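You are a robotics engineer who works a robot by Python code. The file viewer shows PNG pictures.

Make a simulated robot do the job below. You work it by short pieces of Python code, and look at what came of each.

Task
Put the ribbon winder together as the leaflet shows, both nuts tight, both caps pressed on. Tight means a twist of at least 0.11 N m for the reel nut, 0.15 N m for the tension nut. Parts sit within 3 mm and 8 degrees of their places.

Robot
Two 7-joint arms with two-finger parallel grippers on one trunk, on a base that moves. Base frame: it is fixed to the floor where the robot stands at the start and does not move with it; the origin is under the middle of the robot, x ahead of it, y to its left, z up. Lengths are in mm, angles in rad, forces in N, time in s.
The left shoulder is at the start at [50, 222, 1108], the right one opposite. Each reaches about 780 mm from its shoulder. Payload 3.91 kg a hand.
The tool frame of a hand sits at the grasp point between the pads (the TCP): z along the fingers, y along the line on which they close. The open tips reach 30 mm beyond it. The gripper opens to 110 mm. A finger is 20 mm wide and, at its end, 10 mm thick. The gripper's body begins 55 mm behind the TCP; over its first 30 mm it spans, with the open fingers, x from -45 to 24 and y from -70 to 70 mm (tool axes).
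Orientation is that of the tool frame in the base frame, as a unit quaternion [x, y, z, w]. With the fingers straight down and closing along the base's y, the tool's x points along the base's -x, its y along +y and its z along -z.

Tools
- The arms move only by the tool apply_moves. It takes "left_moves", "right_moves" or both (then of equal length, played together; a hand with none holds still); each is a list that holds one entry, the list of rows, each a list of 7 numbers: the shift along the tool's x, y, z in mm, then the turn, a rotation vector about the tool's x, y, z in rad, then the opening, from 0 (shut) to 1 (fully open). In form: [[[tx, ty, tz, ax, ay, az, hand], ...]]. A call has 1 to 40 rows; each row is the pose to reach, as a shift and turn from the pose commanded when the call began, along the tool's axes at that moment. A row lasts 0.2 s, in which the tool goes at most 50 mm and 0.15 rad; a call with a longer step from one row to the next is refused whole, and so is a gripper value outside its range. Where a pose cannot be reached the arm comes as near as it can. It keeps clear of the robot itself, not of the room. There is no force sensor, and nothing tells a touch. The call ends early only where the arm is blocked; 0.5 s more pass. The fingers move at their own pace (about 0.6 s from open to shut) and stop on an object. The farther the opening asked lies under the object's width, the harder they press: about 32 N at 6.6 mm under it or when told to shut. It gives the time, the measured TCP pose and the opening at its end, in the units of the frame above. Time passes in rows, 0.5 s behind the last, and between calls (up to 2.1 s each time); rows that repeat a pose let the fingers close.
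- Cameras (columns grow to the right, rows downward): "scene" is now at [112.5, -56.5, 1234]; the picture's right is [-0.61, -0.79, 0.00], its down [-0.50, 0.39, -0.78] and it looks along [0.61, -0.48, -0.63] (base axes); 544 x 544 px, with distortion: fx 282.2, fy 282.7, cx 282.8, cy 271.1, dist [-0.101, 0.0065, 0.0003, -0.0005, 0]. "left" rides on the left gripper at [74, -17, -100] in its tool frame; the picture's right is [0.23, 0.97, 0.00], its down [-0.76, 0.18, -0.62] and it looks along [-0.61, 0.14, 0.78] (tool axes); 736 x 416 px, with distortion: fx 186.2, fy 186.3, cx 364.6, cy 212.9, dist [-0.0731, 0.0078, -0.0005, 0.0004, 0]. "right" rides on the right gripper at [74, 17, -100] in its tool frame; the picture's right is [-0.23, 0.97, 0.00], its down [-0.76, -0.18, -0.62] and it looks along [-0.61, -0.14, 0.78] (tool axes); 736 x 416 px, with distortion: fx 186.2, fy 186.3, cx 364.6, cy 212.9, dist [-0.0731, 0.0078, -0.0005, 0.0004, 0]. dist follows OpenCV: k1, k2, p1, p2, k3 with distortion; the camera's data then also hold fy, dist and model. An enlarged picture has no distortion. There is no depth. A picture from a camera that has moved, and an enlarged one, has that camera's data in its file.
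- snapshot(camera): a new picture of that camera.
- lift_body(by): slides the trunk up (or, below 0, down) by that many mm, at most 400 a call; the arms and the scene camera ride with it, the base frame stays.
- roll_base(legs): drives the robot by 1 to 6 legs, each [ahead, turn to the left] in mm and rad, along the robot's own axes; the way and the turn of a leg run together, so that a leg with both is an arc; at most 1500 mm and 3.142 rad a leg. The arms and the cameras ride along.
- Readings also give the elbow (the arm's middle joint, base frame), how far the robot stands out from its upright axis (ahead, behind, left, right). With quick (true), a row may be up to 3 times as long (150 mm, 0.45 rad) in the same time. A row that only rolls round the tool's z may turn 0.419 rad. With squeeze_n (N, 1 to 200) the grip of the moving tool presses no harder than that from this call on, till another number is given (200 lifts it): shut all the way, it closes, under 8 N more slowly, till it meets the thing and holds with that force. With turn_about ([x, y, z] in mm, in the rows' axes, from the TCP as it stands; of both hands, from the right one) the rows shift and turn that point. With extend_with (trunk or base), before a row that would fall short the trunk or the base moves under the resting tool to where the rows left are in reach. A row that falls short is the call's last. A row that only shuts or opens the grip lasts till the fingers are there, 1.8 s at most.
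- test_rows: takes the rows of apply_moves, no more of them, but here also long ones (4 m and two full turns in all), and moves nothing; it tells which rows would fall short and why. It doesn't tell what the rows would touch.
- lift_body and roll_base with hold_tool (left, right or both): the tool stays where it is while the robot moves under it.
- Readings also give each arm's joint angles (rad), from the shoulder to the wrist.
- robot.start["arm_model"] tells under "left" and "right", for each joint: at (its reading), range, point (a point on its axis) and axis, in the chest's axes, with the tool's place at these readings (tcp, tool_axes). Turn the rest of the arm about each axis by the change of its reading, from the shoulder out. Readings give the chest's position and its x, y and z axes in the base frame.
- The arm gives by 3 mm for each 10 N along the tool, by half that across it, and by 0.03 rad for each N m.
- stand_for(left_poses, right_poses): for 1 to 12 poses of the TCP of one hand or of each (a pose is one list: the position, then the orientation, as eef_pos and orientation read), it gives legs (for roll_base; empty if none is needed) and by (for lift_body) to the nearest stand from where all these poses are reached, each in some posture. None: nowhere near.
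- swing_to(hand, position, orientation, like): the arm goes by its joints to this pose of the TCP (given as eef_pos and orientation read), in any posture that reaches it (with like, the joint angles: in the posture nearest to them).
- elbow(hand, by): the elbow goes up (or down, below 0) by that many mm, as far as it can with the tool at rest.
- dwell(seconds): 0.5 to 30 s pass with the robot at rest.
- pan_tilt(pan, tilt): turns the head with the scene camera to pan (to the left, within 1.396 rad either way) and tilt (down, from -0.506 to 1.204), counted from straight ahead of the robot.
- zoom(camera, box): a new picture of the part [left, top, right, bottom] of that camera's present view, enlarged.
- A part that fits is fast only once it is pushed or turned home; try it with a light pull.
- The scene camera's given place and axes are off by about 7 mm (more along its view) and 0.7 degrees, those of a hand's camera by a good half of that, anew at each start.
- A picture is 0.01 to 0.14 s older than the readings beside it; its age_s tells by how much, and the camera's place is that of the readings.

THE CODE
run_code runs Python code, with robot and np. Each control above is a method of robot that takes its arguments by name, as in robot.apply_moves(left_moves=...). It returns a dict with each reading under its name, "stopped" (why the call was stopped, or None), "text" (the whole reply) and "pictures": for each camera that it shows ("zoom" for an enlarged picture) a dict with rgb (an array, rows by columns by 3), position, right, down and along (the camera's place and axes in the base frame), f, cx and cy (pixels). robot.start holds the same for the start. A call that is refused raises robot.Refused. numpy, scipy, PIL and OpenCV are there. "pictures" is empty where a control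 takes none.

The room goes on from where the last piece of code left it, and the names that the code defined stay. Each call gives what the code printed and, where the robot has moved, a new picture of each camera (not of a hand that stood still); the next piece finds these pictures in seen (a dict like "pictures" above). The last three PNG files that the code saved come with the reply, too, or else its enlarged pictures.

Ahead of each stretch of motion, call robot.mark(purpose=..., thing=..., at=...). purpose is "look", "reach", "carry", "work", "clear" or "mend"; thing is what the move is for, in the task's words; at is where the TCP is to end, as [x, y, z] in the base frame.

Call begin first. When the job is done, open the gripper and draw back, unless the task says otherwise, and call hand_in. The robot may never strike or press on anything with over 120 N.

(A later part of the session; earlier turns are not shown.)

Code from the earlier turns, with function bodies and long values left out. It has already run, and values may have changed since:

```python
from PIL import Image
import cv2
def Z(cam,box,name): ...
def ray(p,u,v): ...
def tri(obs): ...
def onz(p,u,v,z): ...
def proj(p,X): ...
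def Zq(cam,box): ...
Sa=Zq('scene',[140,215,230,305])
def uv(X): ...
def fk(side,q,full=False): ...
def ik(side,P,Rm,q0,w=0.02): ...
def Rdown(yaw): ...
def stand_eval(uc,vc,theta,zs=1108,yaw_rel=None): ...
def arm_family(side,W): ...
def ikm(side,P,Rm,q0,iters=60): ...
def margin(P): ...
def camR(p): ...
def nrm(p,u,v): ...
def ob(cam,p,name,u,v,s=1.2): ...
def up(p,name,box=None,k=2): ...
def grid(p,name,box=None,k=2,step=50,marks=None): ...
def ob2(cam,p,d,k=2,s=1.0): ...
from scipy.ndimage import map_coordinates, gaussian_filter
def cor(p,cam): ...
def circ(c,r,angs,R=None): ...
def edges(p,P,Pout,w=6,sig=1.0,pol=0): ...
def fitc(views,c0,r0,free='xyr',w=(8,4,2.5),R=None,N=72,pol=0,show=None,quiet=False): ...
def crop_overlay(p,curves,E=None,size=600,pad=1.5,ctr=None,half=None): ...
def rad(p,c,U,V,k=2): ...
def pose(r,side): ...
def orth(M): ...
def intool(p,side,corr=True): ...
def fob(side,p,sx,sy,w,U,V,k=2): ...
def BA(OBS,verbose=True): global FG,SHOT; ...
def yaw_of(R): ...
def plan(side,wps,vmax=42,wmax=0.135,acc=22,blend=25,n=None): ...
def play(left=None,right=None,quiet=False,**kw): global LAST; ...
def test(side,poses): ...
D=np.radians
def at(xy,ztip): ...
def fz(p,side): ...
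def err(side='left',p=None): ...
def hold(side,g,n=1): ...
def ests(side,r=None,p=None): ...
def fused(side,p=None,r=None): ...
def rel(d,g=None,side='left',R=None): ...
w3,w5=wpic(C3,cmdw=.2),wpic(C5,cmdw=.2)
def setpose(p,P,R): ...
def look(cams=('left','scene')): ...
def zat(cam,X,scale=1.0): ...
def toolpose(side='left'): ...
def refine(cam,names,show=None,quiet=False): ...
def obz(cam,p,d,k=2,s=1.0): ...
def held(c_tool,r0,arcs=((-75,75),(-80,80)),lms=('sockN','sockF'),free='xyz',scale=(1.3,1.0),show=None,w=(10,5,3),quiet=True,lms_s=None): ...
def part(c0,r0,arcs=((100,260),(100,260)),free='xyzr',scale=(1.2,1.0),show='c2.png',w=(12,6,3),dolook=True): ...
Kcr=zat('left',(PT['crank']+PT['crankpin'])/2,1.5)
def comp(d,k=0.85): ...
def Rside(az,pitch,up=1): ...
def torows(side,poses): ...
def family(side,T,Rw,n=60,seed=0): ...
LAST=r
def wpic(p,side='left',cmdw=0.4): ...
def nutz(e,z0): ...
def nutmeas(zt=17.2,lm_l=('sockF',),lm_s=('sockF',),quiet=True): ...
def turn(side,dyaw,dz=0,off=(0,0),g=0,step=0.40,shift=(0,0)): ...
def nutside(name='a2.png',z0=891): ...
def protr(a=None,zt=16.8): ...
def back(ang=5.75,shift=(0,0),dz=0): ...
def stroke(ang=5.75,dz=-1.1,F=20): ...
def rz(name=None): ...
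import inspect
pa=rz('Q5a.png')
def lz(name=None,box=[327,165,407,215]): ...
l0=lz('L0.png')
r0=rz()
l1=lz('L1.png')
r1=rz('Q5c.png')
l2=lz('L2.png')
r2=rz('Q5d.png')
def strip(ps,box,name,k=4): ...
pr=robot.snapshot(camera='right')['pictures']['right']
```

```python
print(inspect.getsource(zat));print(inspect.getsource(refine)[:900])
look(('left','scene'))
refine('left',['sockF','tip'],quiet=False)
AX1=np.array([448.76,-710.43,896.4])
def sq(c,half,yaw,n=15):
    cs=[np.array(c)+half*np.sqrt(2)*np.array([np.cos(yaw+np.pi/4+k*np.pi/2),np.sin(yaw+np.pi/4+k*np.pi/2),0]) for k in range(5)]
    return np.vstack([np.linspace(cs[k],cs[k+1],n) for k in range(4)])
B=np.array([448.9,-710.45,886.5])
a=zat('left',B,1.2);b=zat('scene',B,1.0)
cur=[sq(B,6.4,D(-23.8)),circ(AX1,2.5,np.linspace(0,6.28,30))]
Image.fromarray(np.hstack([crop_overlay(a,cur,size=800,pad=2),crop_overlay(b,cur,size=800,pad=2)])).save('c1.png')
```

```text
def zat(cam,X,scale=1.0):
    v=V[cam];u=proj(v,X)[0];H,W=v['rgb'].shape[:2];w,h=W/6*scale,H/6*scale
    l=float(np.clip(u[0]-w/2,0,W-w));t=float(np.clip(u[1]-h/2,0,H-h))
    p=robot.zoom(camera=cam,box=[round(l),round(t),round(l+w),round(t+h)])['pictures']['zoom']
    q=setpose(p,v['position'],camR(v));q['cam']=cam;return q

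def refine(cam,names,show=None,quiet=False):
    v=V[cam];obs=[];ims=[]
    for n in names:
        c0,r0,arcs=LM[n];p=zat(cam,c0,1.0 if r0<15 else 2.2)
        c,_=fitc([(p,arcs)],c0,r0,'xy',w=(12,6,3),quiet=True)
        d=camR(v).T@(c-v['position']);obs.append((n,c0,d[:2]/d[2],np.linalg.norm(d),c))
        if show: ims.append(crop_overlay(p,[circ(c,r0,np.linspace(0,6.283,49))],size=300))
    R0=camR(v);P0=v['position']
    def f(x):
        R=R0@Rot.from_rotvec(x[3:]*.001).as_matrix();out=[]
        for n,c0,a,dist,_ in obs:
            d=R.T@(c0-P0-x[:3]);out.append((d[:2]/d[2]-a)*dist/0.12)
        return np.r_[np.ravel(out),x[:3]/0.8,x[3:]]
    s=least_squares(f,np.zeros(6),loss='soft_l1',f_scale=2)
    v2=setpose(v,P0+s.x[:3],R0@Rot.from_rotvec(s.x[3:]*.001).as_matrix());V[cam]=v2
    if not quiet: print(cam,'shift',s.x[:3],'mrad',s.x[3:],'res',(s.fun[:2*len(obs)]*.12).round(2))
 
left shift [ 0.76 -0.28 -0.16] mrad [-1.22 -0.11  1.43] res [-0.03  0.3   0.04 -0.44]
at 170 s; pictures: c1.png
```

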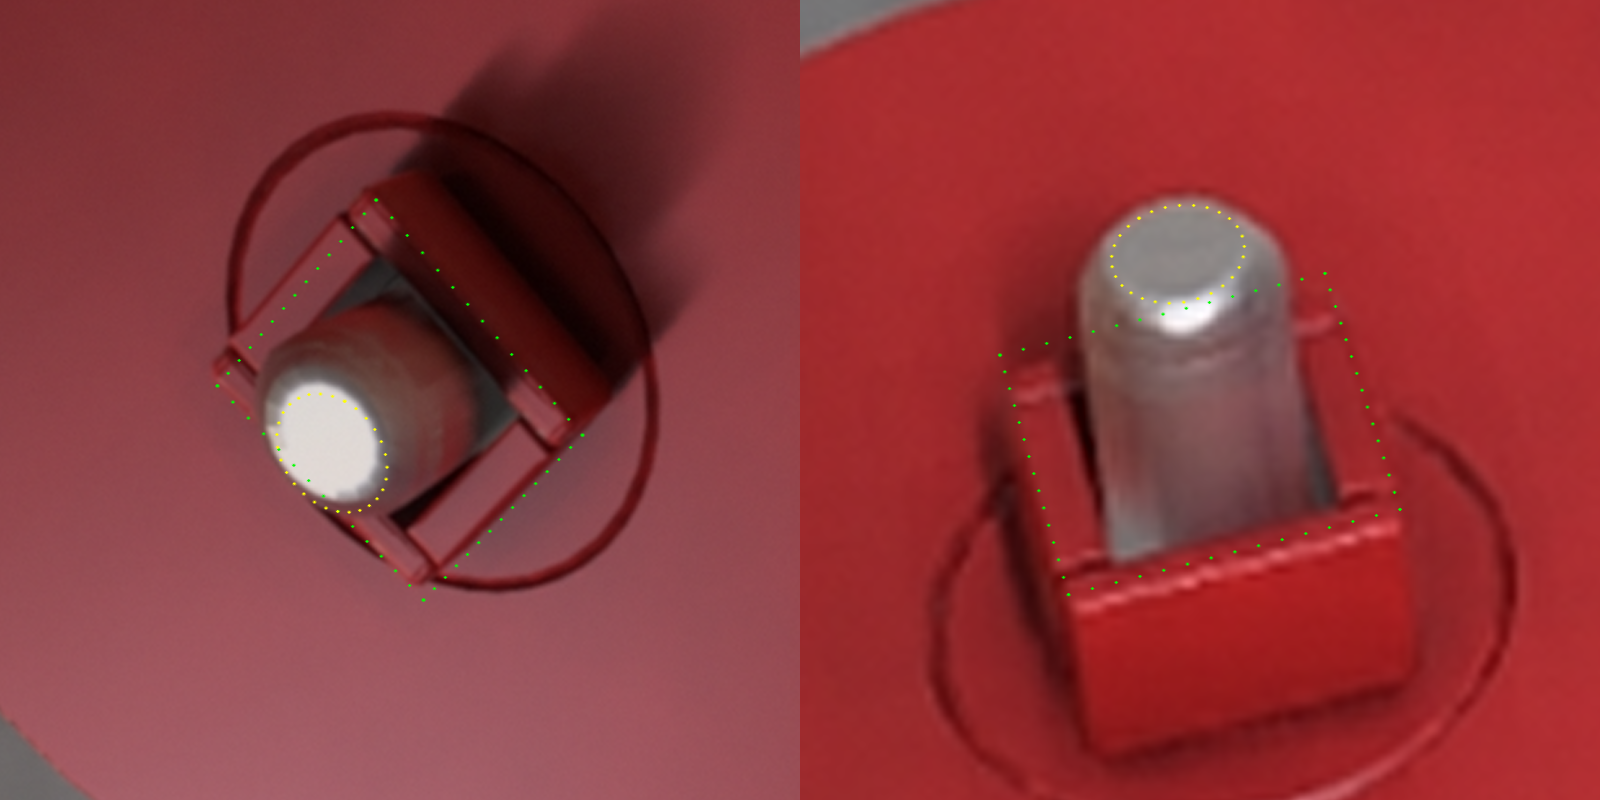

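```python
def edgepts(im,ctr,angs,rr):
    g=[gaussian_filter(im[:,:,i].astype(float),0.8) for i in range(3)]
    out=[]
    for a,(r0,r1) in zip(angs,rr):
        s=np.arange(r0,r1,.1);x=ctr[0]+s*np.cos(a);y=ctr[1]+s*np.sin(a)
        I=np.stack([map_coordinates(c,[y,x],order=3,prefilter=False,mode='nearest') for c in g],-1)
        G=np.linalg.norm(np.gradient(I,axis=0),axis=1);j=G.argmax();out.append((x[j],y[j]))
    return np.array(out)
import matplotlib
```

```text
Traceback (most recent call last):
  File "code94", line 9, in <module>
    import matplotlib
ModuleNotFoundError: No module named 'matplotlib'
at 170 s; pictures: none, as the robot has not moved
```

```python
strip([pa,r0,r1,r2],(520,150,660,400),'s1.png',k=3)
strip([pa,r0,r1,r2],(145,300,215,416),'s2.png',k=6)
strip([pa,r1,r2],(290,75,370,125),'s3.png',k=7)
```

```text
at 170 s; pictures: s1.png, s2.png, s3.png
```

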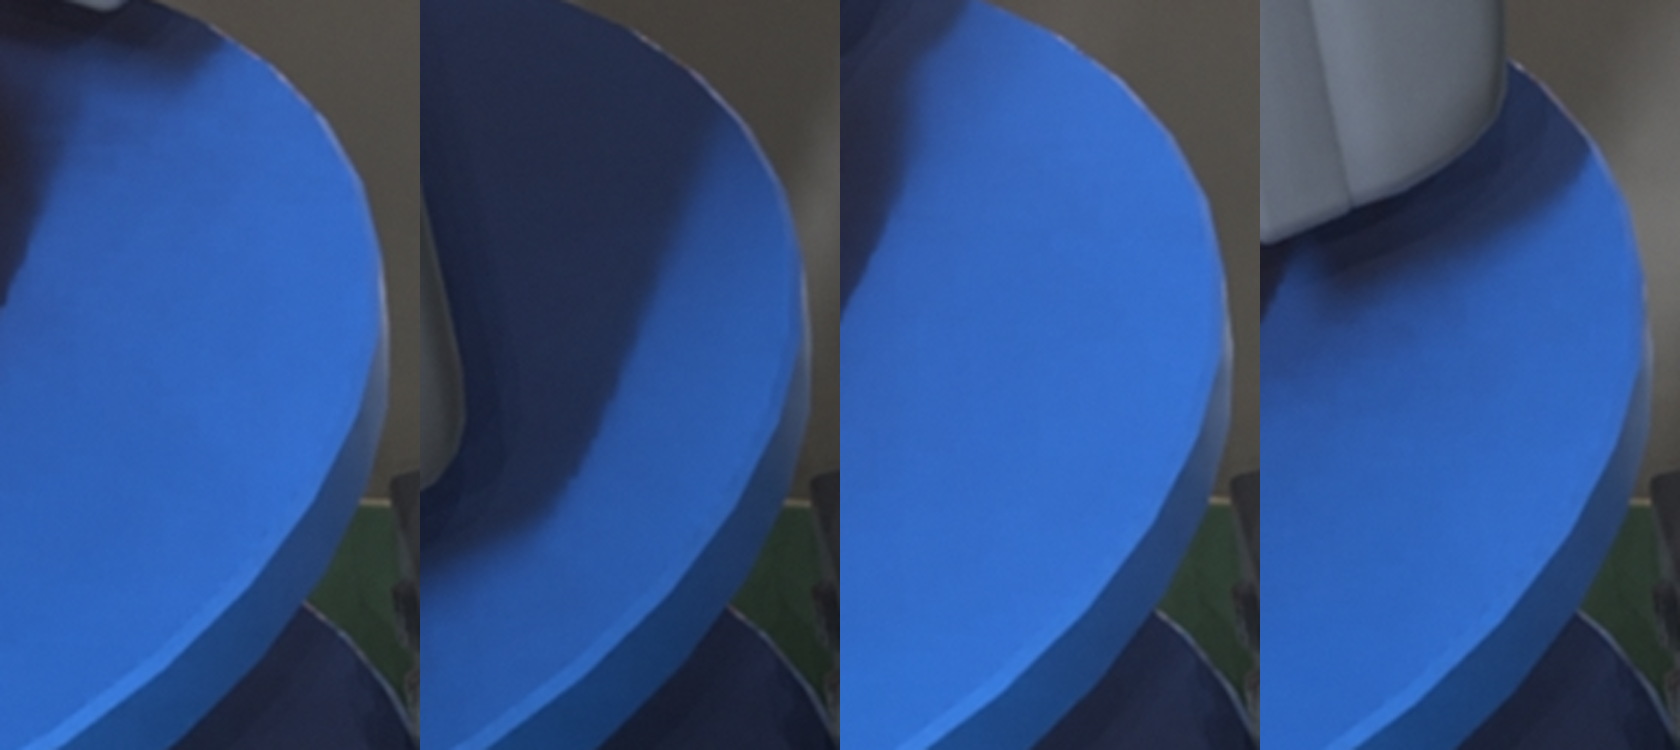

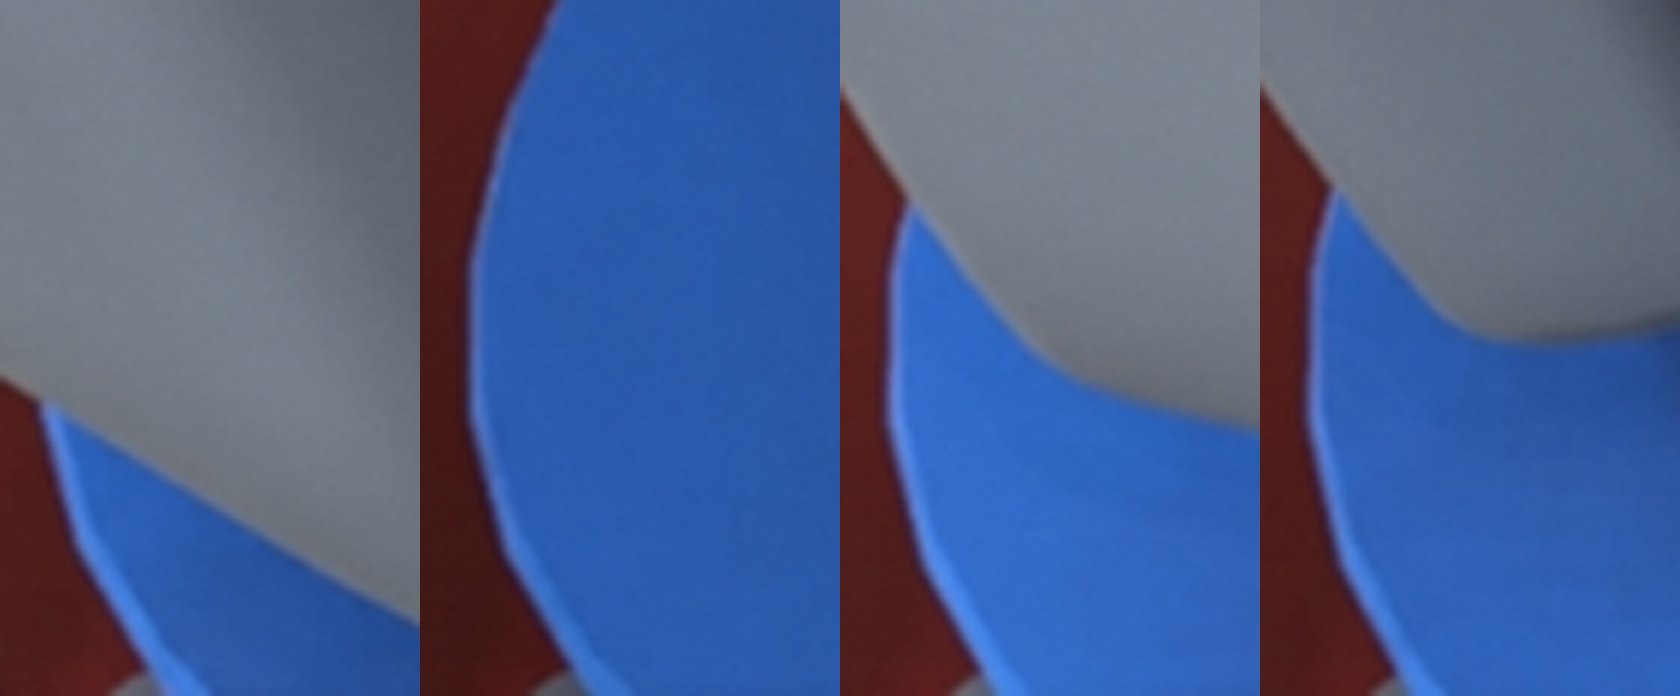

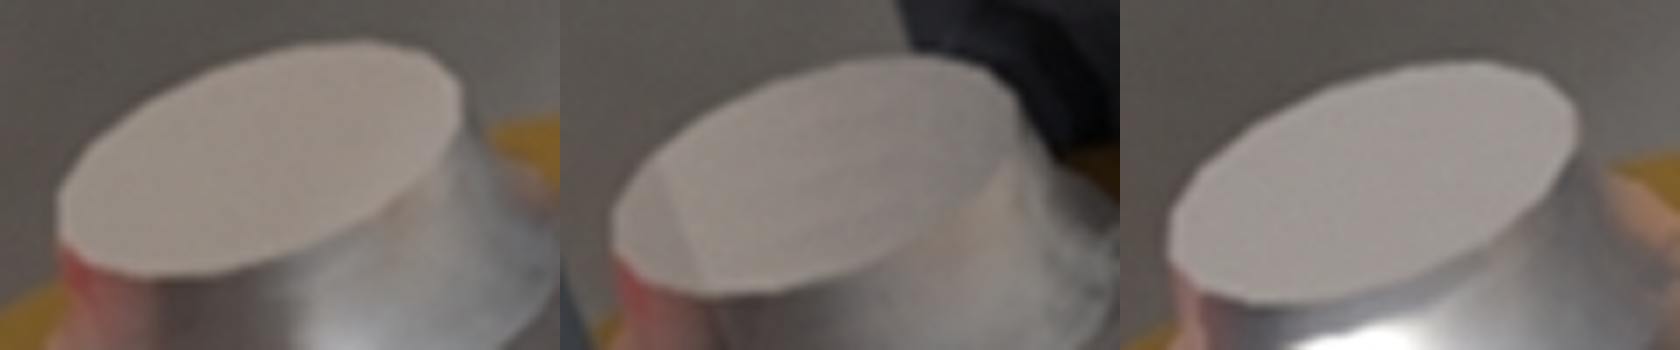

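```python
r=play(turn('left',-0.165,0),squeeze_n=32)
l3=lz('L3.png');r3=rz('Q5e.png')
strip([r2,r3],(220,60,520,340),'s1.png',k=3)
print(LAST['right_orientation'],LAST['right_eef_pos'],LAST['right_width'])
```

```text
left t 170.9 rows 2 pos [ 418.1 -776.8  903.4] err [-0.85  0.6   0.7 ] rot err [0.0003, -0.006, 0.0144] w 26.4 q [1.393, 0.548, -1.384, 1.672, 1.424, -1.679, -0.92] elbow [549.6, -524.2, 1066.8] chest [79.6, -449.0, 1110.3]
[0.78, 0.0, 0.625, 0.002] [394.6, -777.3, 848.7] 56.4
at 171 s; pictures: scene, left, L3.png, Q5e.png, s1.png
```

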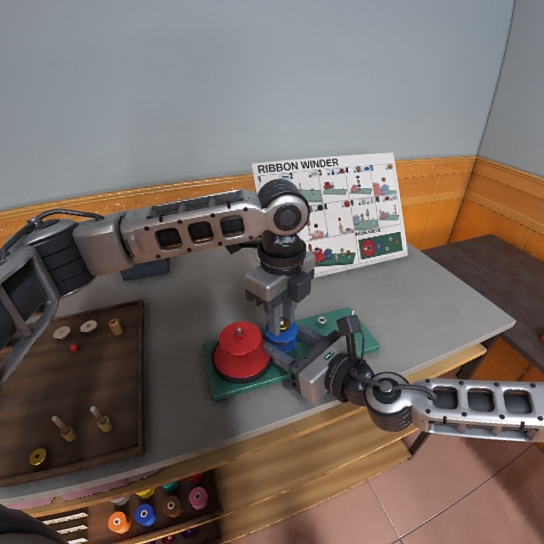

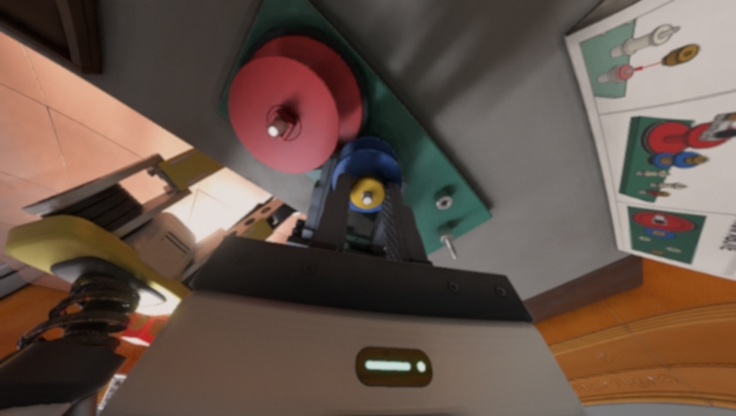

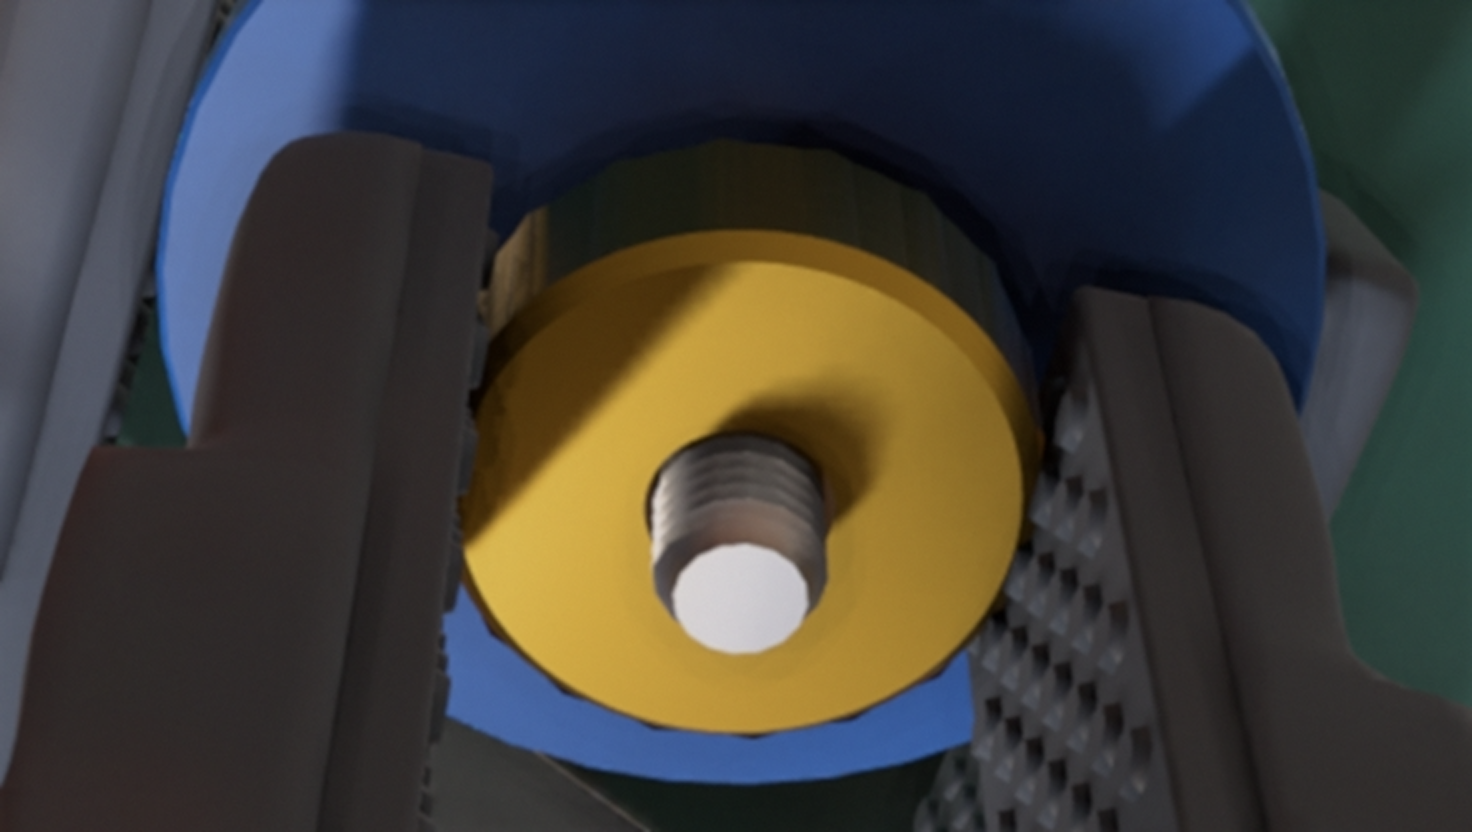

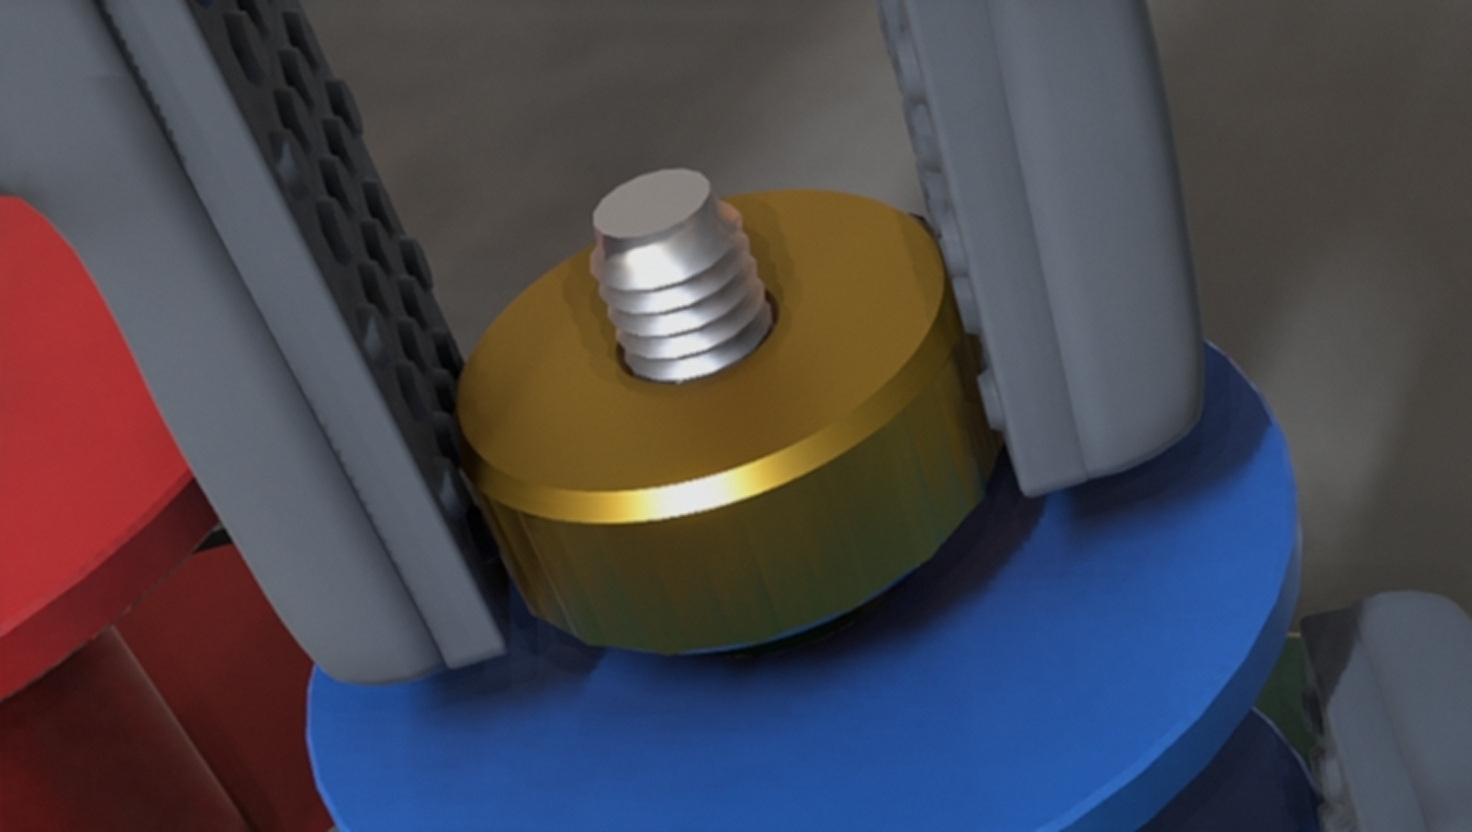

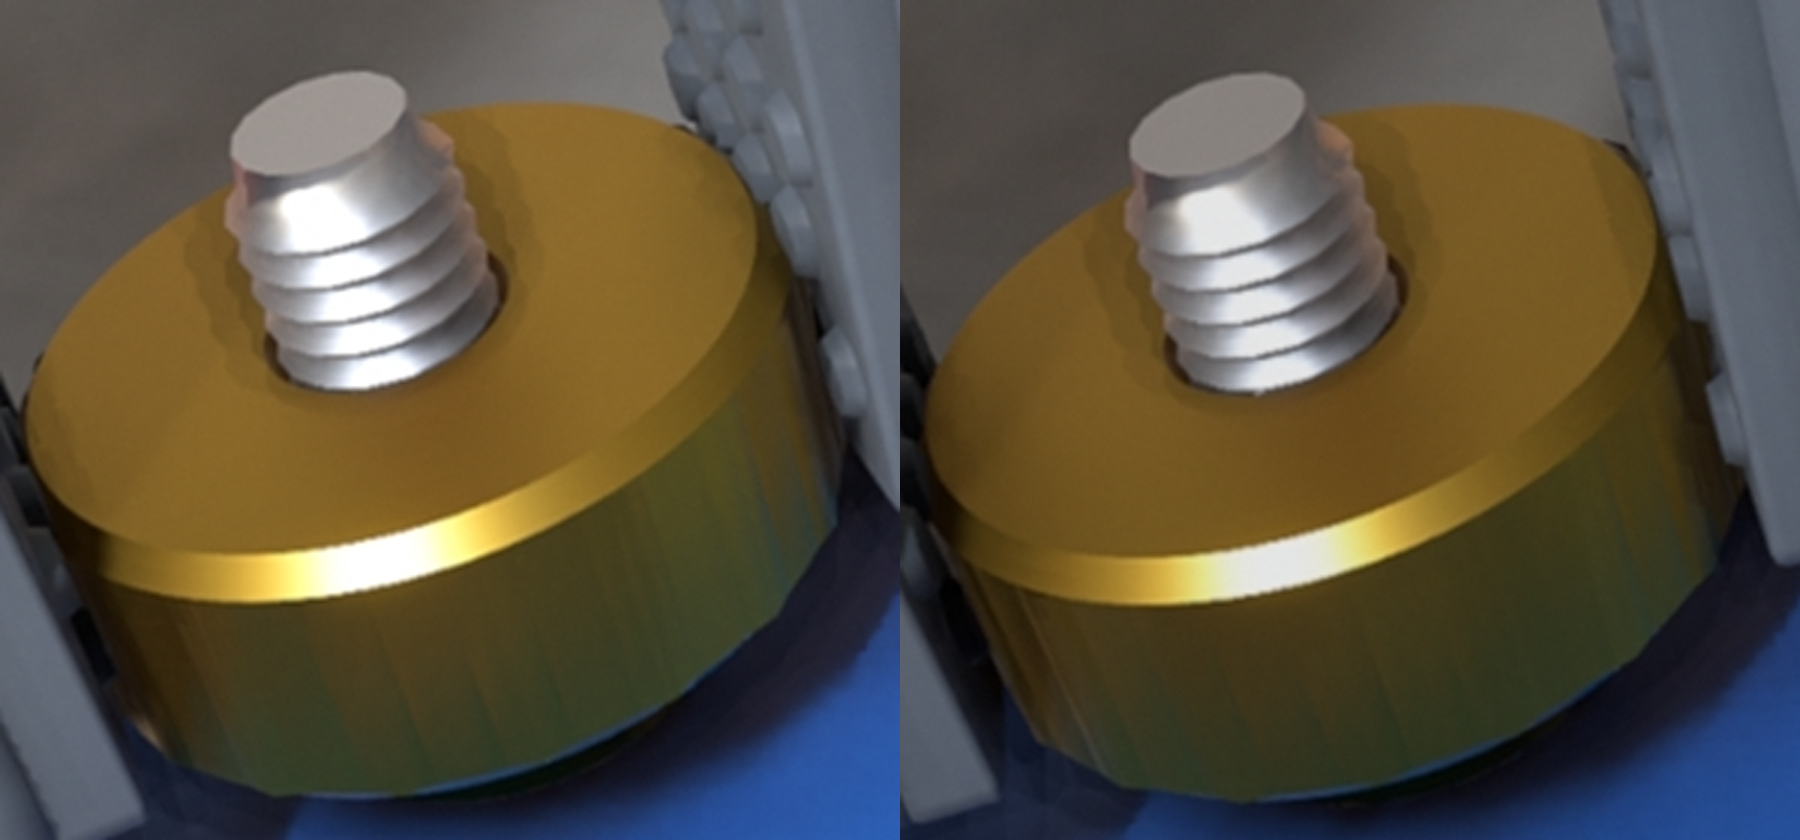

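```python
def phase(p,ctr,ax,rad=(0.8,1.2),ns=range(12,33)):
    im=p['rgb'].astype(float).sum(2);g=gaussian_filter(im,0.7)
    an=np.arange(0,360,1.5)*np.pi/180;pts=[]
    for a in an:
        d=np.array([np.cos(a)*ax[0],np.sin(a)*ax[1]]);d=np.array([[np.cos(ax[2]),-np.sin(ax[2])],[np.sin(ax[2]),np.cos(ax[2])]])@d
        s=np.arange(rad[0],rad[1],.002);I=map_coordinates(g,[ctr[1]+s*d[1],ctr[0]+s*d[0]],order=3,prefilter=False)
        G=np.abs(np.gradient(I));j=G.argmax();pts.append(ctr+s[j]*d)
    pts=np.array(pts,np.float32);keep=np.ones(len(pts),bool)
    for it in range(4):
        (cx,cy),(A1,A2),t=cv2.fitEllipse(pts[keep]);t=np.radians(t);Rm=np.array([[np.cos(t),-np.sin(t)],[np.sin(t),np.cos(t)]])
        M=Rm@np.diag([2/A1,2/A2])@Rm.T;q=(pts-[cx,cy])@M.T;r=np.linalg.norm(q,axis=1)-1;keep=np.abs(r)<max(2.5*r[keep].std(),.012)
    th=np.arctan2(q[:,1],q[:,0]);res=[(abs(np.mean(r[keep]*np.exp(1j*n*th[keep]))),n,np.degrees(np.angle(np.mean(r[keep]*np.exp(1j*n*th[keep]))))/n) for n in ns]
    res.sort(reverse=True);print(np.round([cx,cy],2),keep.sum(),[(n,round(a,4),round(ph,1)) for a,n,ph in res[:2]])
for nm,p,c in (('l0',l0,(370,296.5)),('l1',l1,(369.3,300)),('l2',l2,(370,299)),('l3',l3,(370,299))):
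    print(nm,end=' ');phase(p,np.array(c),(33.5,27,0),rad=(.88,1.1))
for nm,p,c in (('pa',pa,(327,97.5)),('r1',r1,(326.3,100)),('r2',r2,(326,101)),('r3',r3,(326,101.5))):
    print(nm,end=' ');phase(p,np.array(c),(30,15,-0.3),rad=(.85,1.15))
strip([l2,l3],(320,260,420,340),'s2.png',k=8);strip([r2,r3],(290,75,370,125),'s3.png',k=10)
```

```text
l0 [369.31 296.09] 210 [(16, np.float64(0.0027), np.float64(-3.2)), (15, np.float64(0.0008), np.float64(1.9))]
l1 [368.82 299.49] 210 [(16, np.float64(0.0023), np.float64(-9.5)), (14, np.float64(0.0013), np.float64(5.7))]
l2 [369.46 298.86] 240 [(16, np.float64(0.0033), np.float64(-7.2)), (12, np.float64(0.0006), np.float64(-6.9))]
l3 [369.79 298.93] 238 [(16, np.float64(0.0031), np.float64(6.3)), (15, np.float64(0.0008), np.float64(9.5))]
pa [326.52  97.31] 221 [(16, np.float64(0.0029), np.float64(0.9)), (13, np.float64(0.0014), np.float64(12.6))]
r1 [327.32  99.66] 215 [(21, np.float64(0.0032), np.float64(-7.9)), (19, np.float64(0.0027), np.float64(4.7))]
r2 [325.46 100.66] 225 [(16, np.float64(0.0024), np.float64(0.9)), (17, np.float64(0.0012), np.float64(-5.9))]
r3 [325.17 101.15] 228 [(16, np.float64(0.0029), np.float64(0.8)), (17, np.float64(0.0012), np.float64(-4.3))]
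at 171 s; pictures: s2.png, s3.png
```

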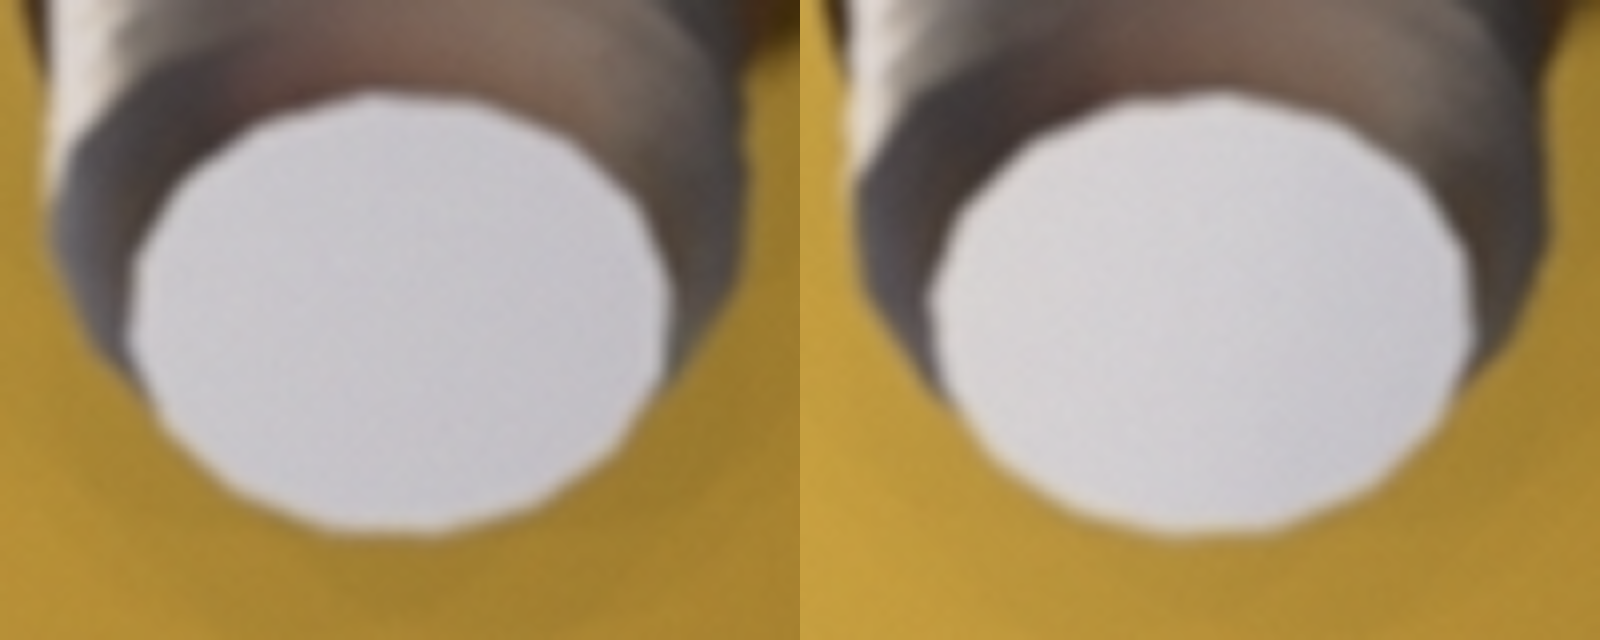

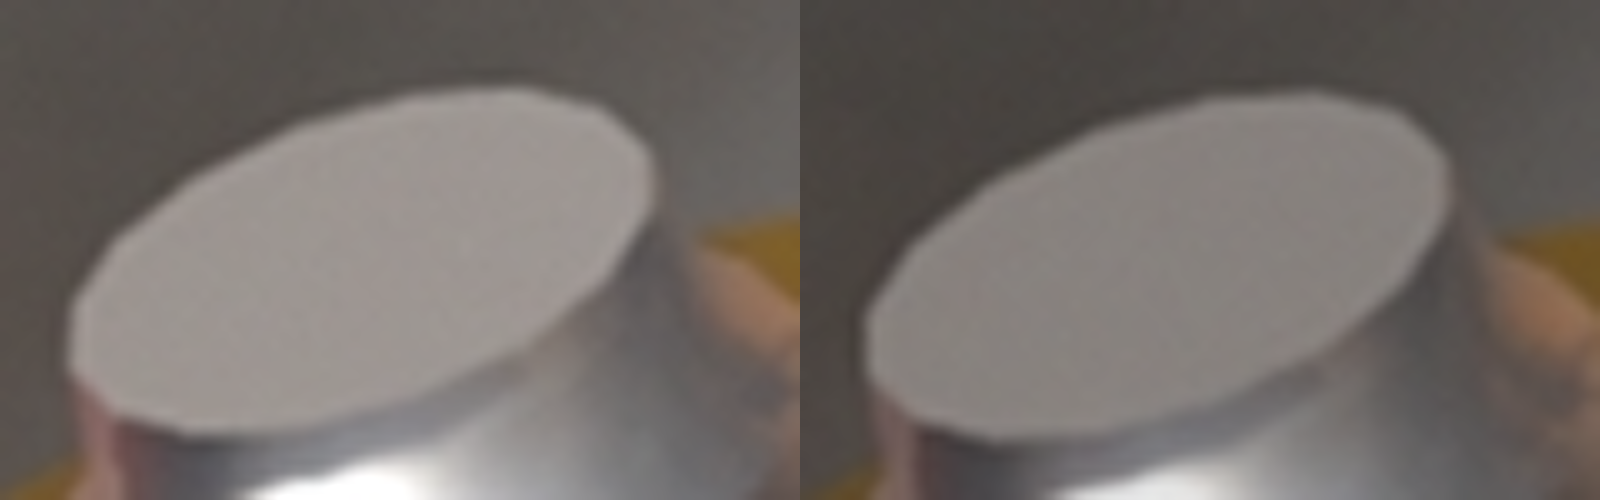

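```python
r=play(turn('left',-0.52,0),squeeze_n=20)
l4=lz('L4.png');r4=rz()
strip([r3,r4],(220,60,520,340),'s1.png',k=3)
print(LAST['right_orientation'],LAST['right_eef_pos'],LAST['right_width'])
phase(l4,np.array((370,299)),(33.5,27,0),rad=(.88,1.1));phase(r4,np.array((326,101.5)),(30,15,-0.3),rad=(.85,1.15))
```

```text
left t 171.9 rows 3 pos [ 418.5 -778.3  903. ] err [-0.45 -0.9   0.3 ] rot err [0.0004, 0.002, 0.0034] w 26.9 q [1.398, 0.55, -1.393, 1.667, 1.436, -1.672, -1.452] elbow [549.3, -521.5, 1067.8] chest [79.7, -449.1, 1110.2]
[0.782, 0.001, 0.624, 0.001] [394.9, -777.5, 848.5] 56.4
[370.26 298.26] 240 [(16, np.float64(0.0106), np.float64(-6.7)), (12, np.float64(0.0097), np.float64(3.0))]
[327.68  99.16] 201 [(19, np.float64(0.0035), np.float64(-1.1)), (18, np.float64(0.0027), np.float64(-4.3))]
at 172 s; pictures: scene, left, L4.png, s1.png
```

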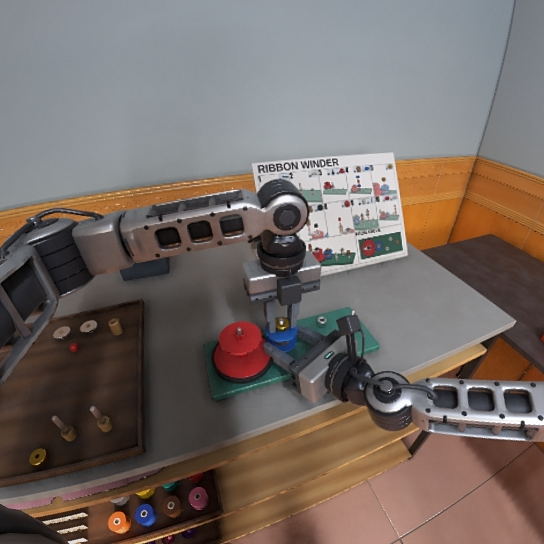

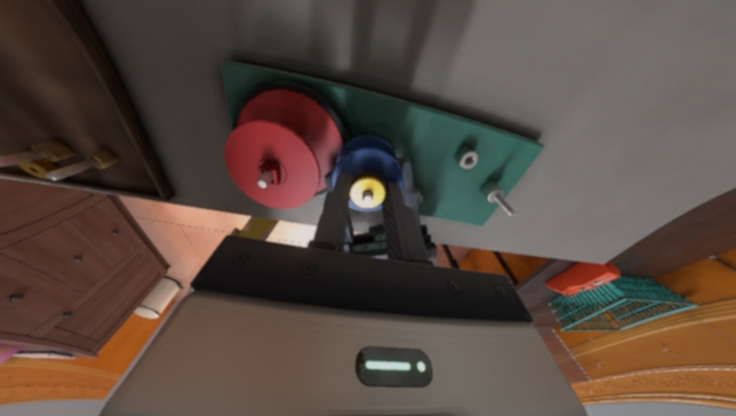

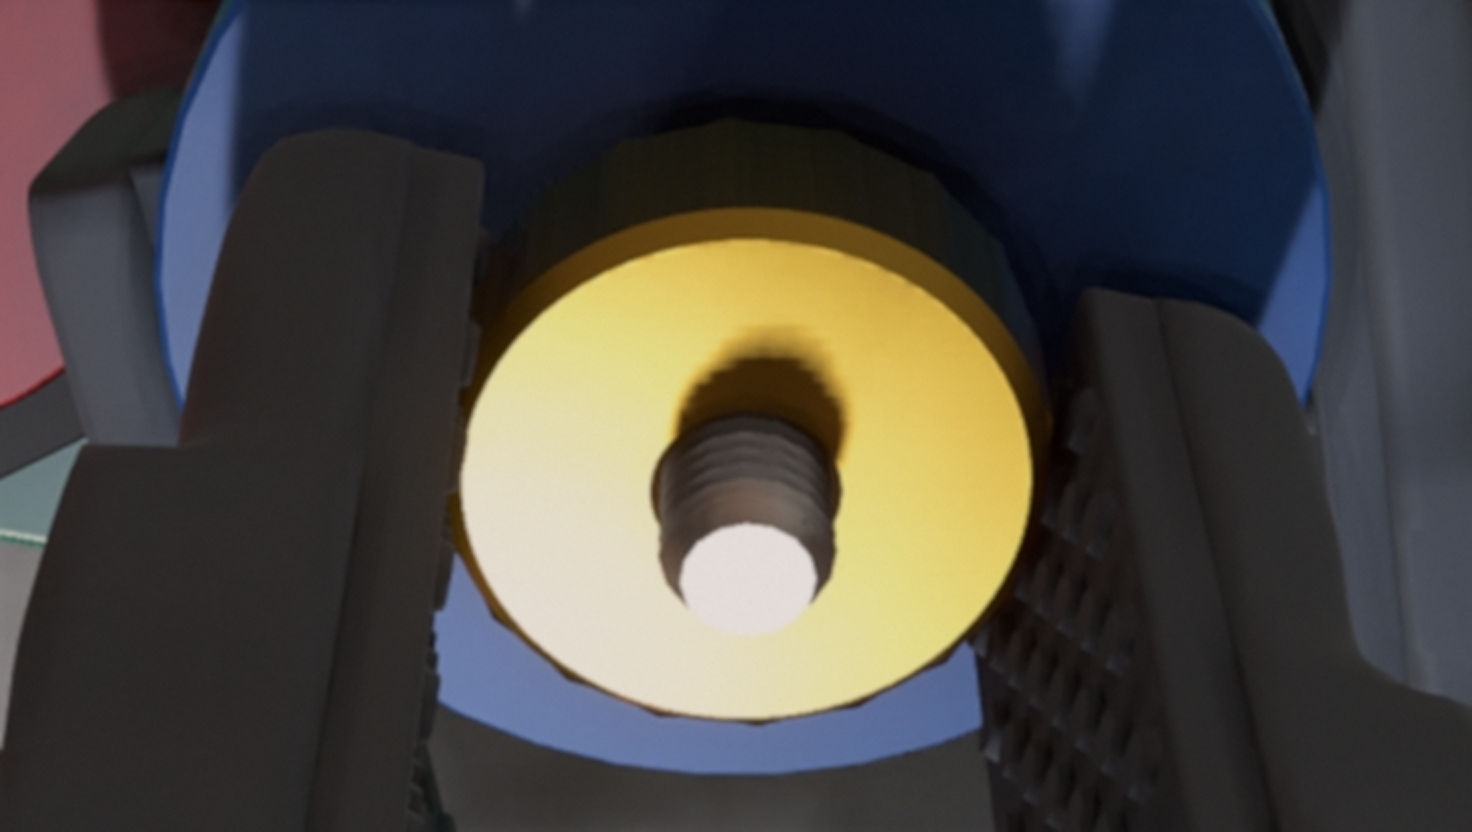

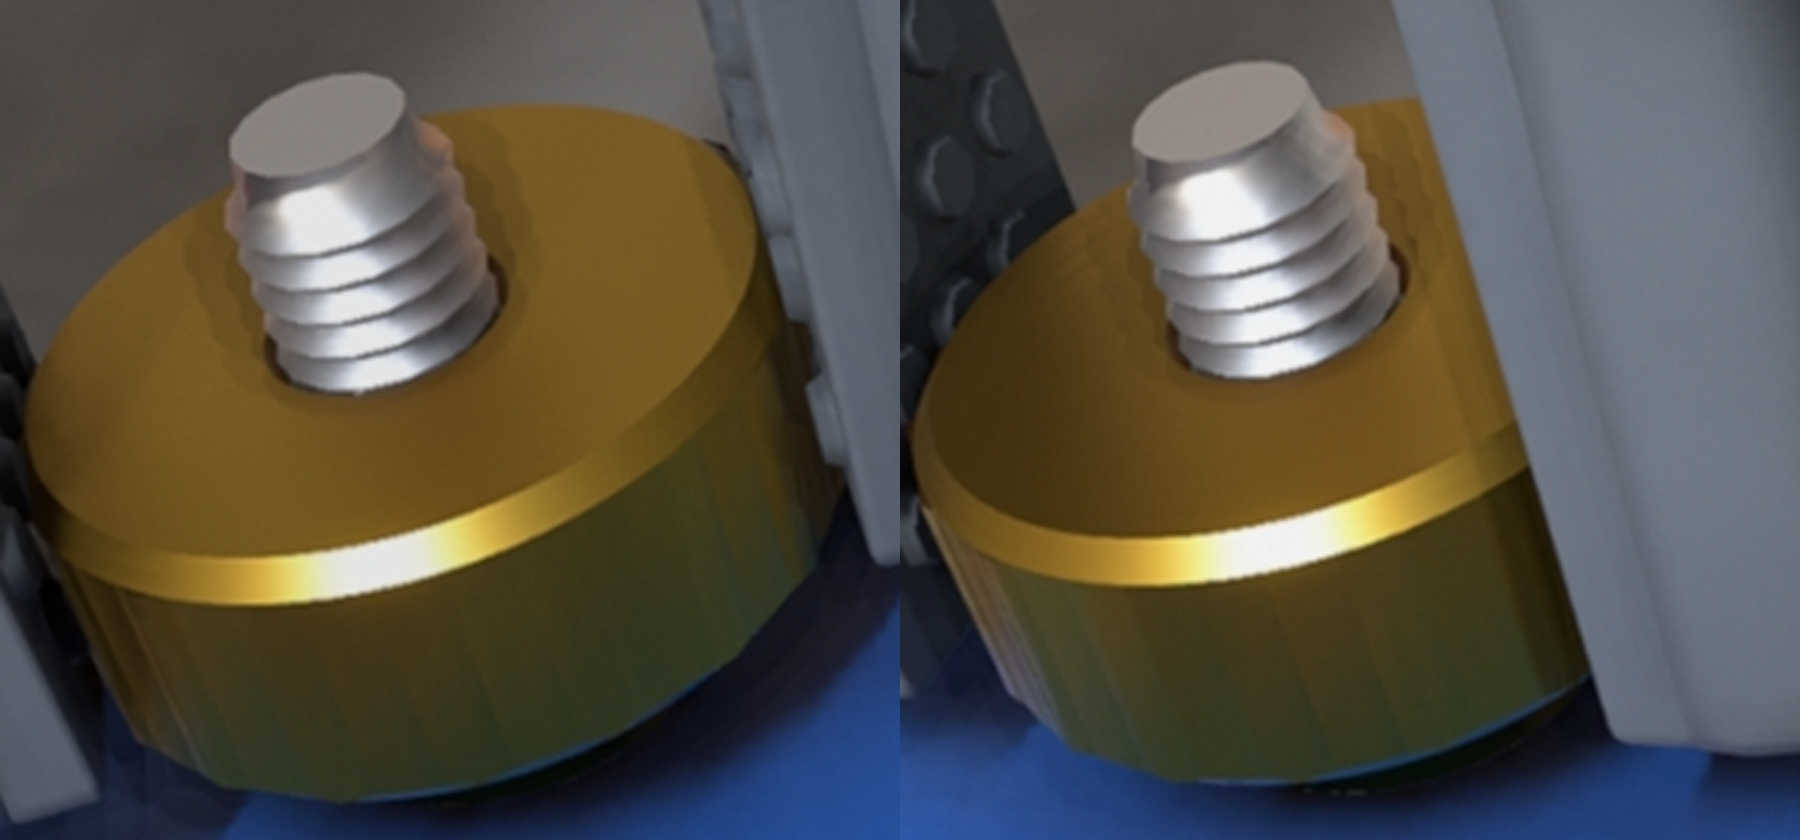

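```python
ims=[]
for nm,p in (('pa',pa),('r1',r1),('r2',r2),('r3',r3),('r4',r4)):
    g=gaussian_filter(p['rgb'].astype(float),(0.6,0.6,0))
    ys=np.arange(100,200,.1);pr=0;pb_=0
    for dx in (-3,0,3,6):
        xs=338+dx+(ys-150)*0.27
        pr=pr+map_coordinates(g.sum(2),[ys-dx*.15,xs],order=3);pb_=pb_+map_coordinates(g[...,0]-g[...,2],[ys-dx*.15,xs],order=3)
    d=np.gradient(pr);db=np.gradient(pb_)
    mins=[round(ys[i],1) for i in range(1,len(ys)-1) if d[i]<d[i-1] and d[i]<d[i+1] and d[i]<0.25*d.min()]
    print(nm,mins,'gold starts',ys[db.argmax()].round(1))
```

```text
pa [np.float64(111.6), np.float64(137.1), np.float64(149.1), np.float64(160.8), np.float64(172.4), np.float64(180.4)] gold starts 180.8
r1 [np.float64(114.0), np.float64(139.4), np.float64(151.6), np.float64(163.3), np.float64(174.8), np.float64(176.7)] gold starts 186.2
r2 [np.float64(140.7), np.float64(152.6), np.float64(164.2), np.float64(175.7), np.float64(187.2)] gold starts 188.4
r3 [np.float64(141.1), np.float64(152.9), np.float64(164.7), np.float64(176.0), np.float64(187.5)] gold starts 189.0
r4 [np.float64(136.7), np.float64(148.6), np.float64(160.4), np.float64(171.8), np.float64(183.4)] gold starts 184.5
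at 172 s; pictures: none, as the robot has not moved
```

```python
for n in ('Kcr','w5','Sa','Kcap','Krol','Kp1','Kp2'):
    p=globals().get(n);print(n,type(p), None if not isinstance(p,dict) else (np.round(p['position'],0),np.round(p['along'],2),p['rgb'].shape,round(p['f'])))
up(Kcr,'c1.png');up(w5,'c2.png');up(Sa,'c3.png')
```

```text
Kcr <class 'dict'> (array([ 870., -273.,  961.]), array([-0.52, -0.34, -0.78]), (416, 736, 3), 556)
w5 <class 'dict'> (array([ 489., -815.,  996.]), array([-0.55,  0.3 , -0.78]), (416, 736, 3), 993)
Sa <class 'dict'> (array([ 112.,  -56., 1234.]), array([ 0.61, -0.48, -0.63]), (544, 544, 3), 1629)
Kcap <class 'dict'> (array([ 870., -273.,  961.]), array([-0.52, -0.34, -0.78]), (416, 736, 3), 1007)
Krol <class 'dict'> (array([ 870., -273.,  961.]), array([-0.52, -0.34, -0.78]), (416, 736, 3), 621)
Kp1 <class 'dict'> (array([ 434., -319.,  964.]), array([ 0.61, -0.12, -0.78]), (416, 736, 3), 781)
Kp2 <class 'dict'> (array([ 434., -319.,  964.]), array([ 0.61, -0.12, -0.78]), (416, 736, 3), 689)
at 172 s; pictures: c1.png, c2.png, c3.png
```

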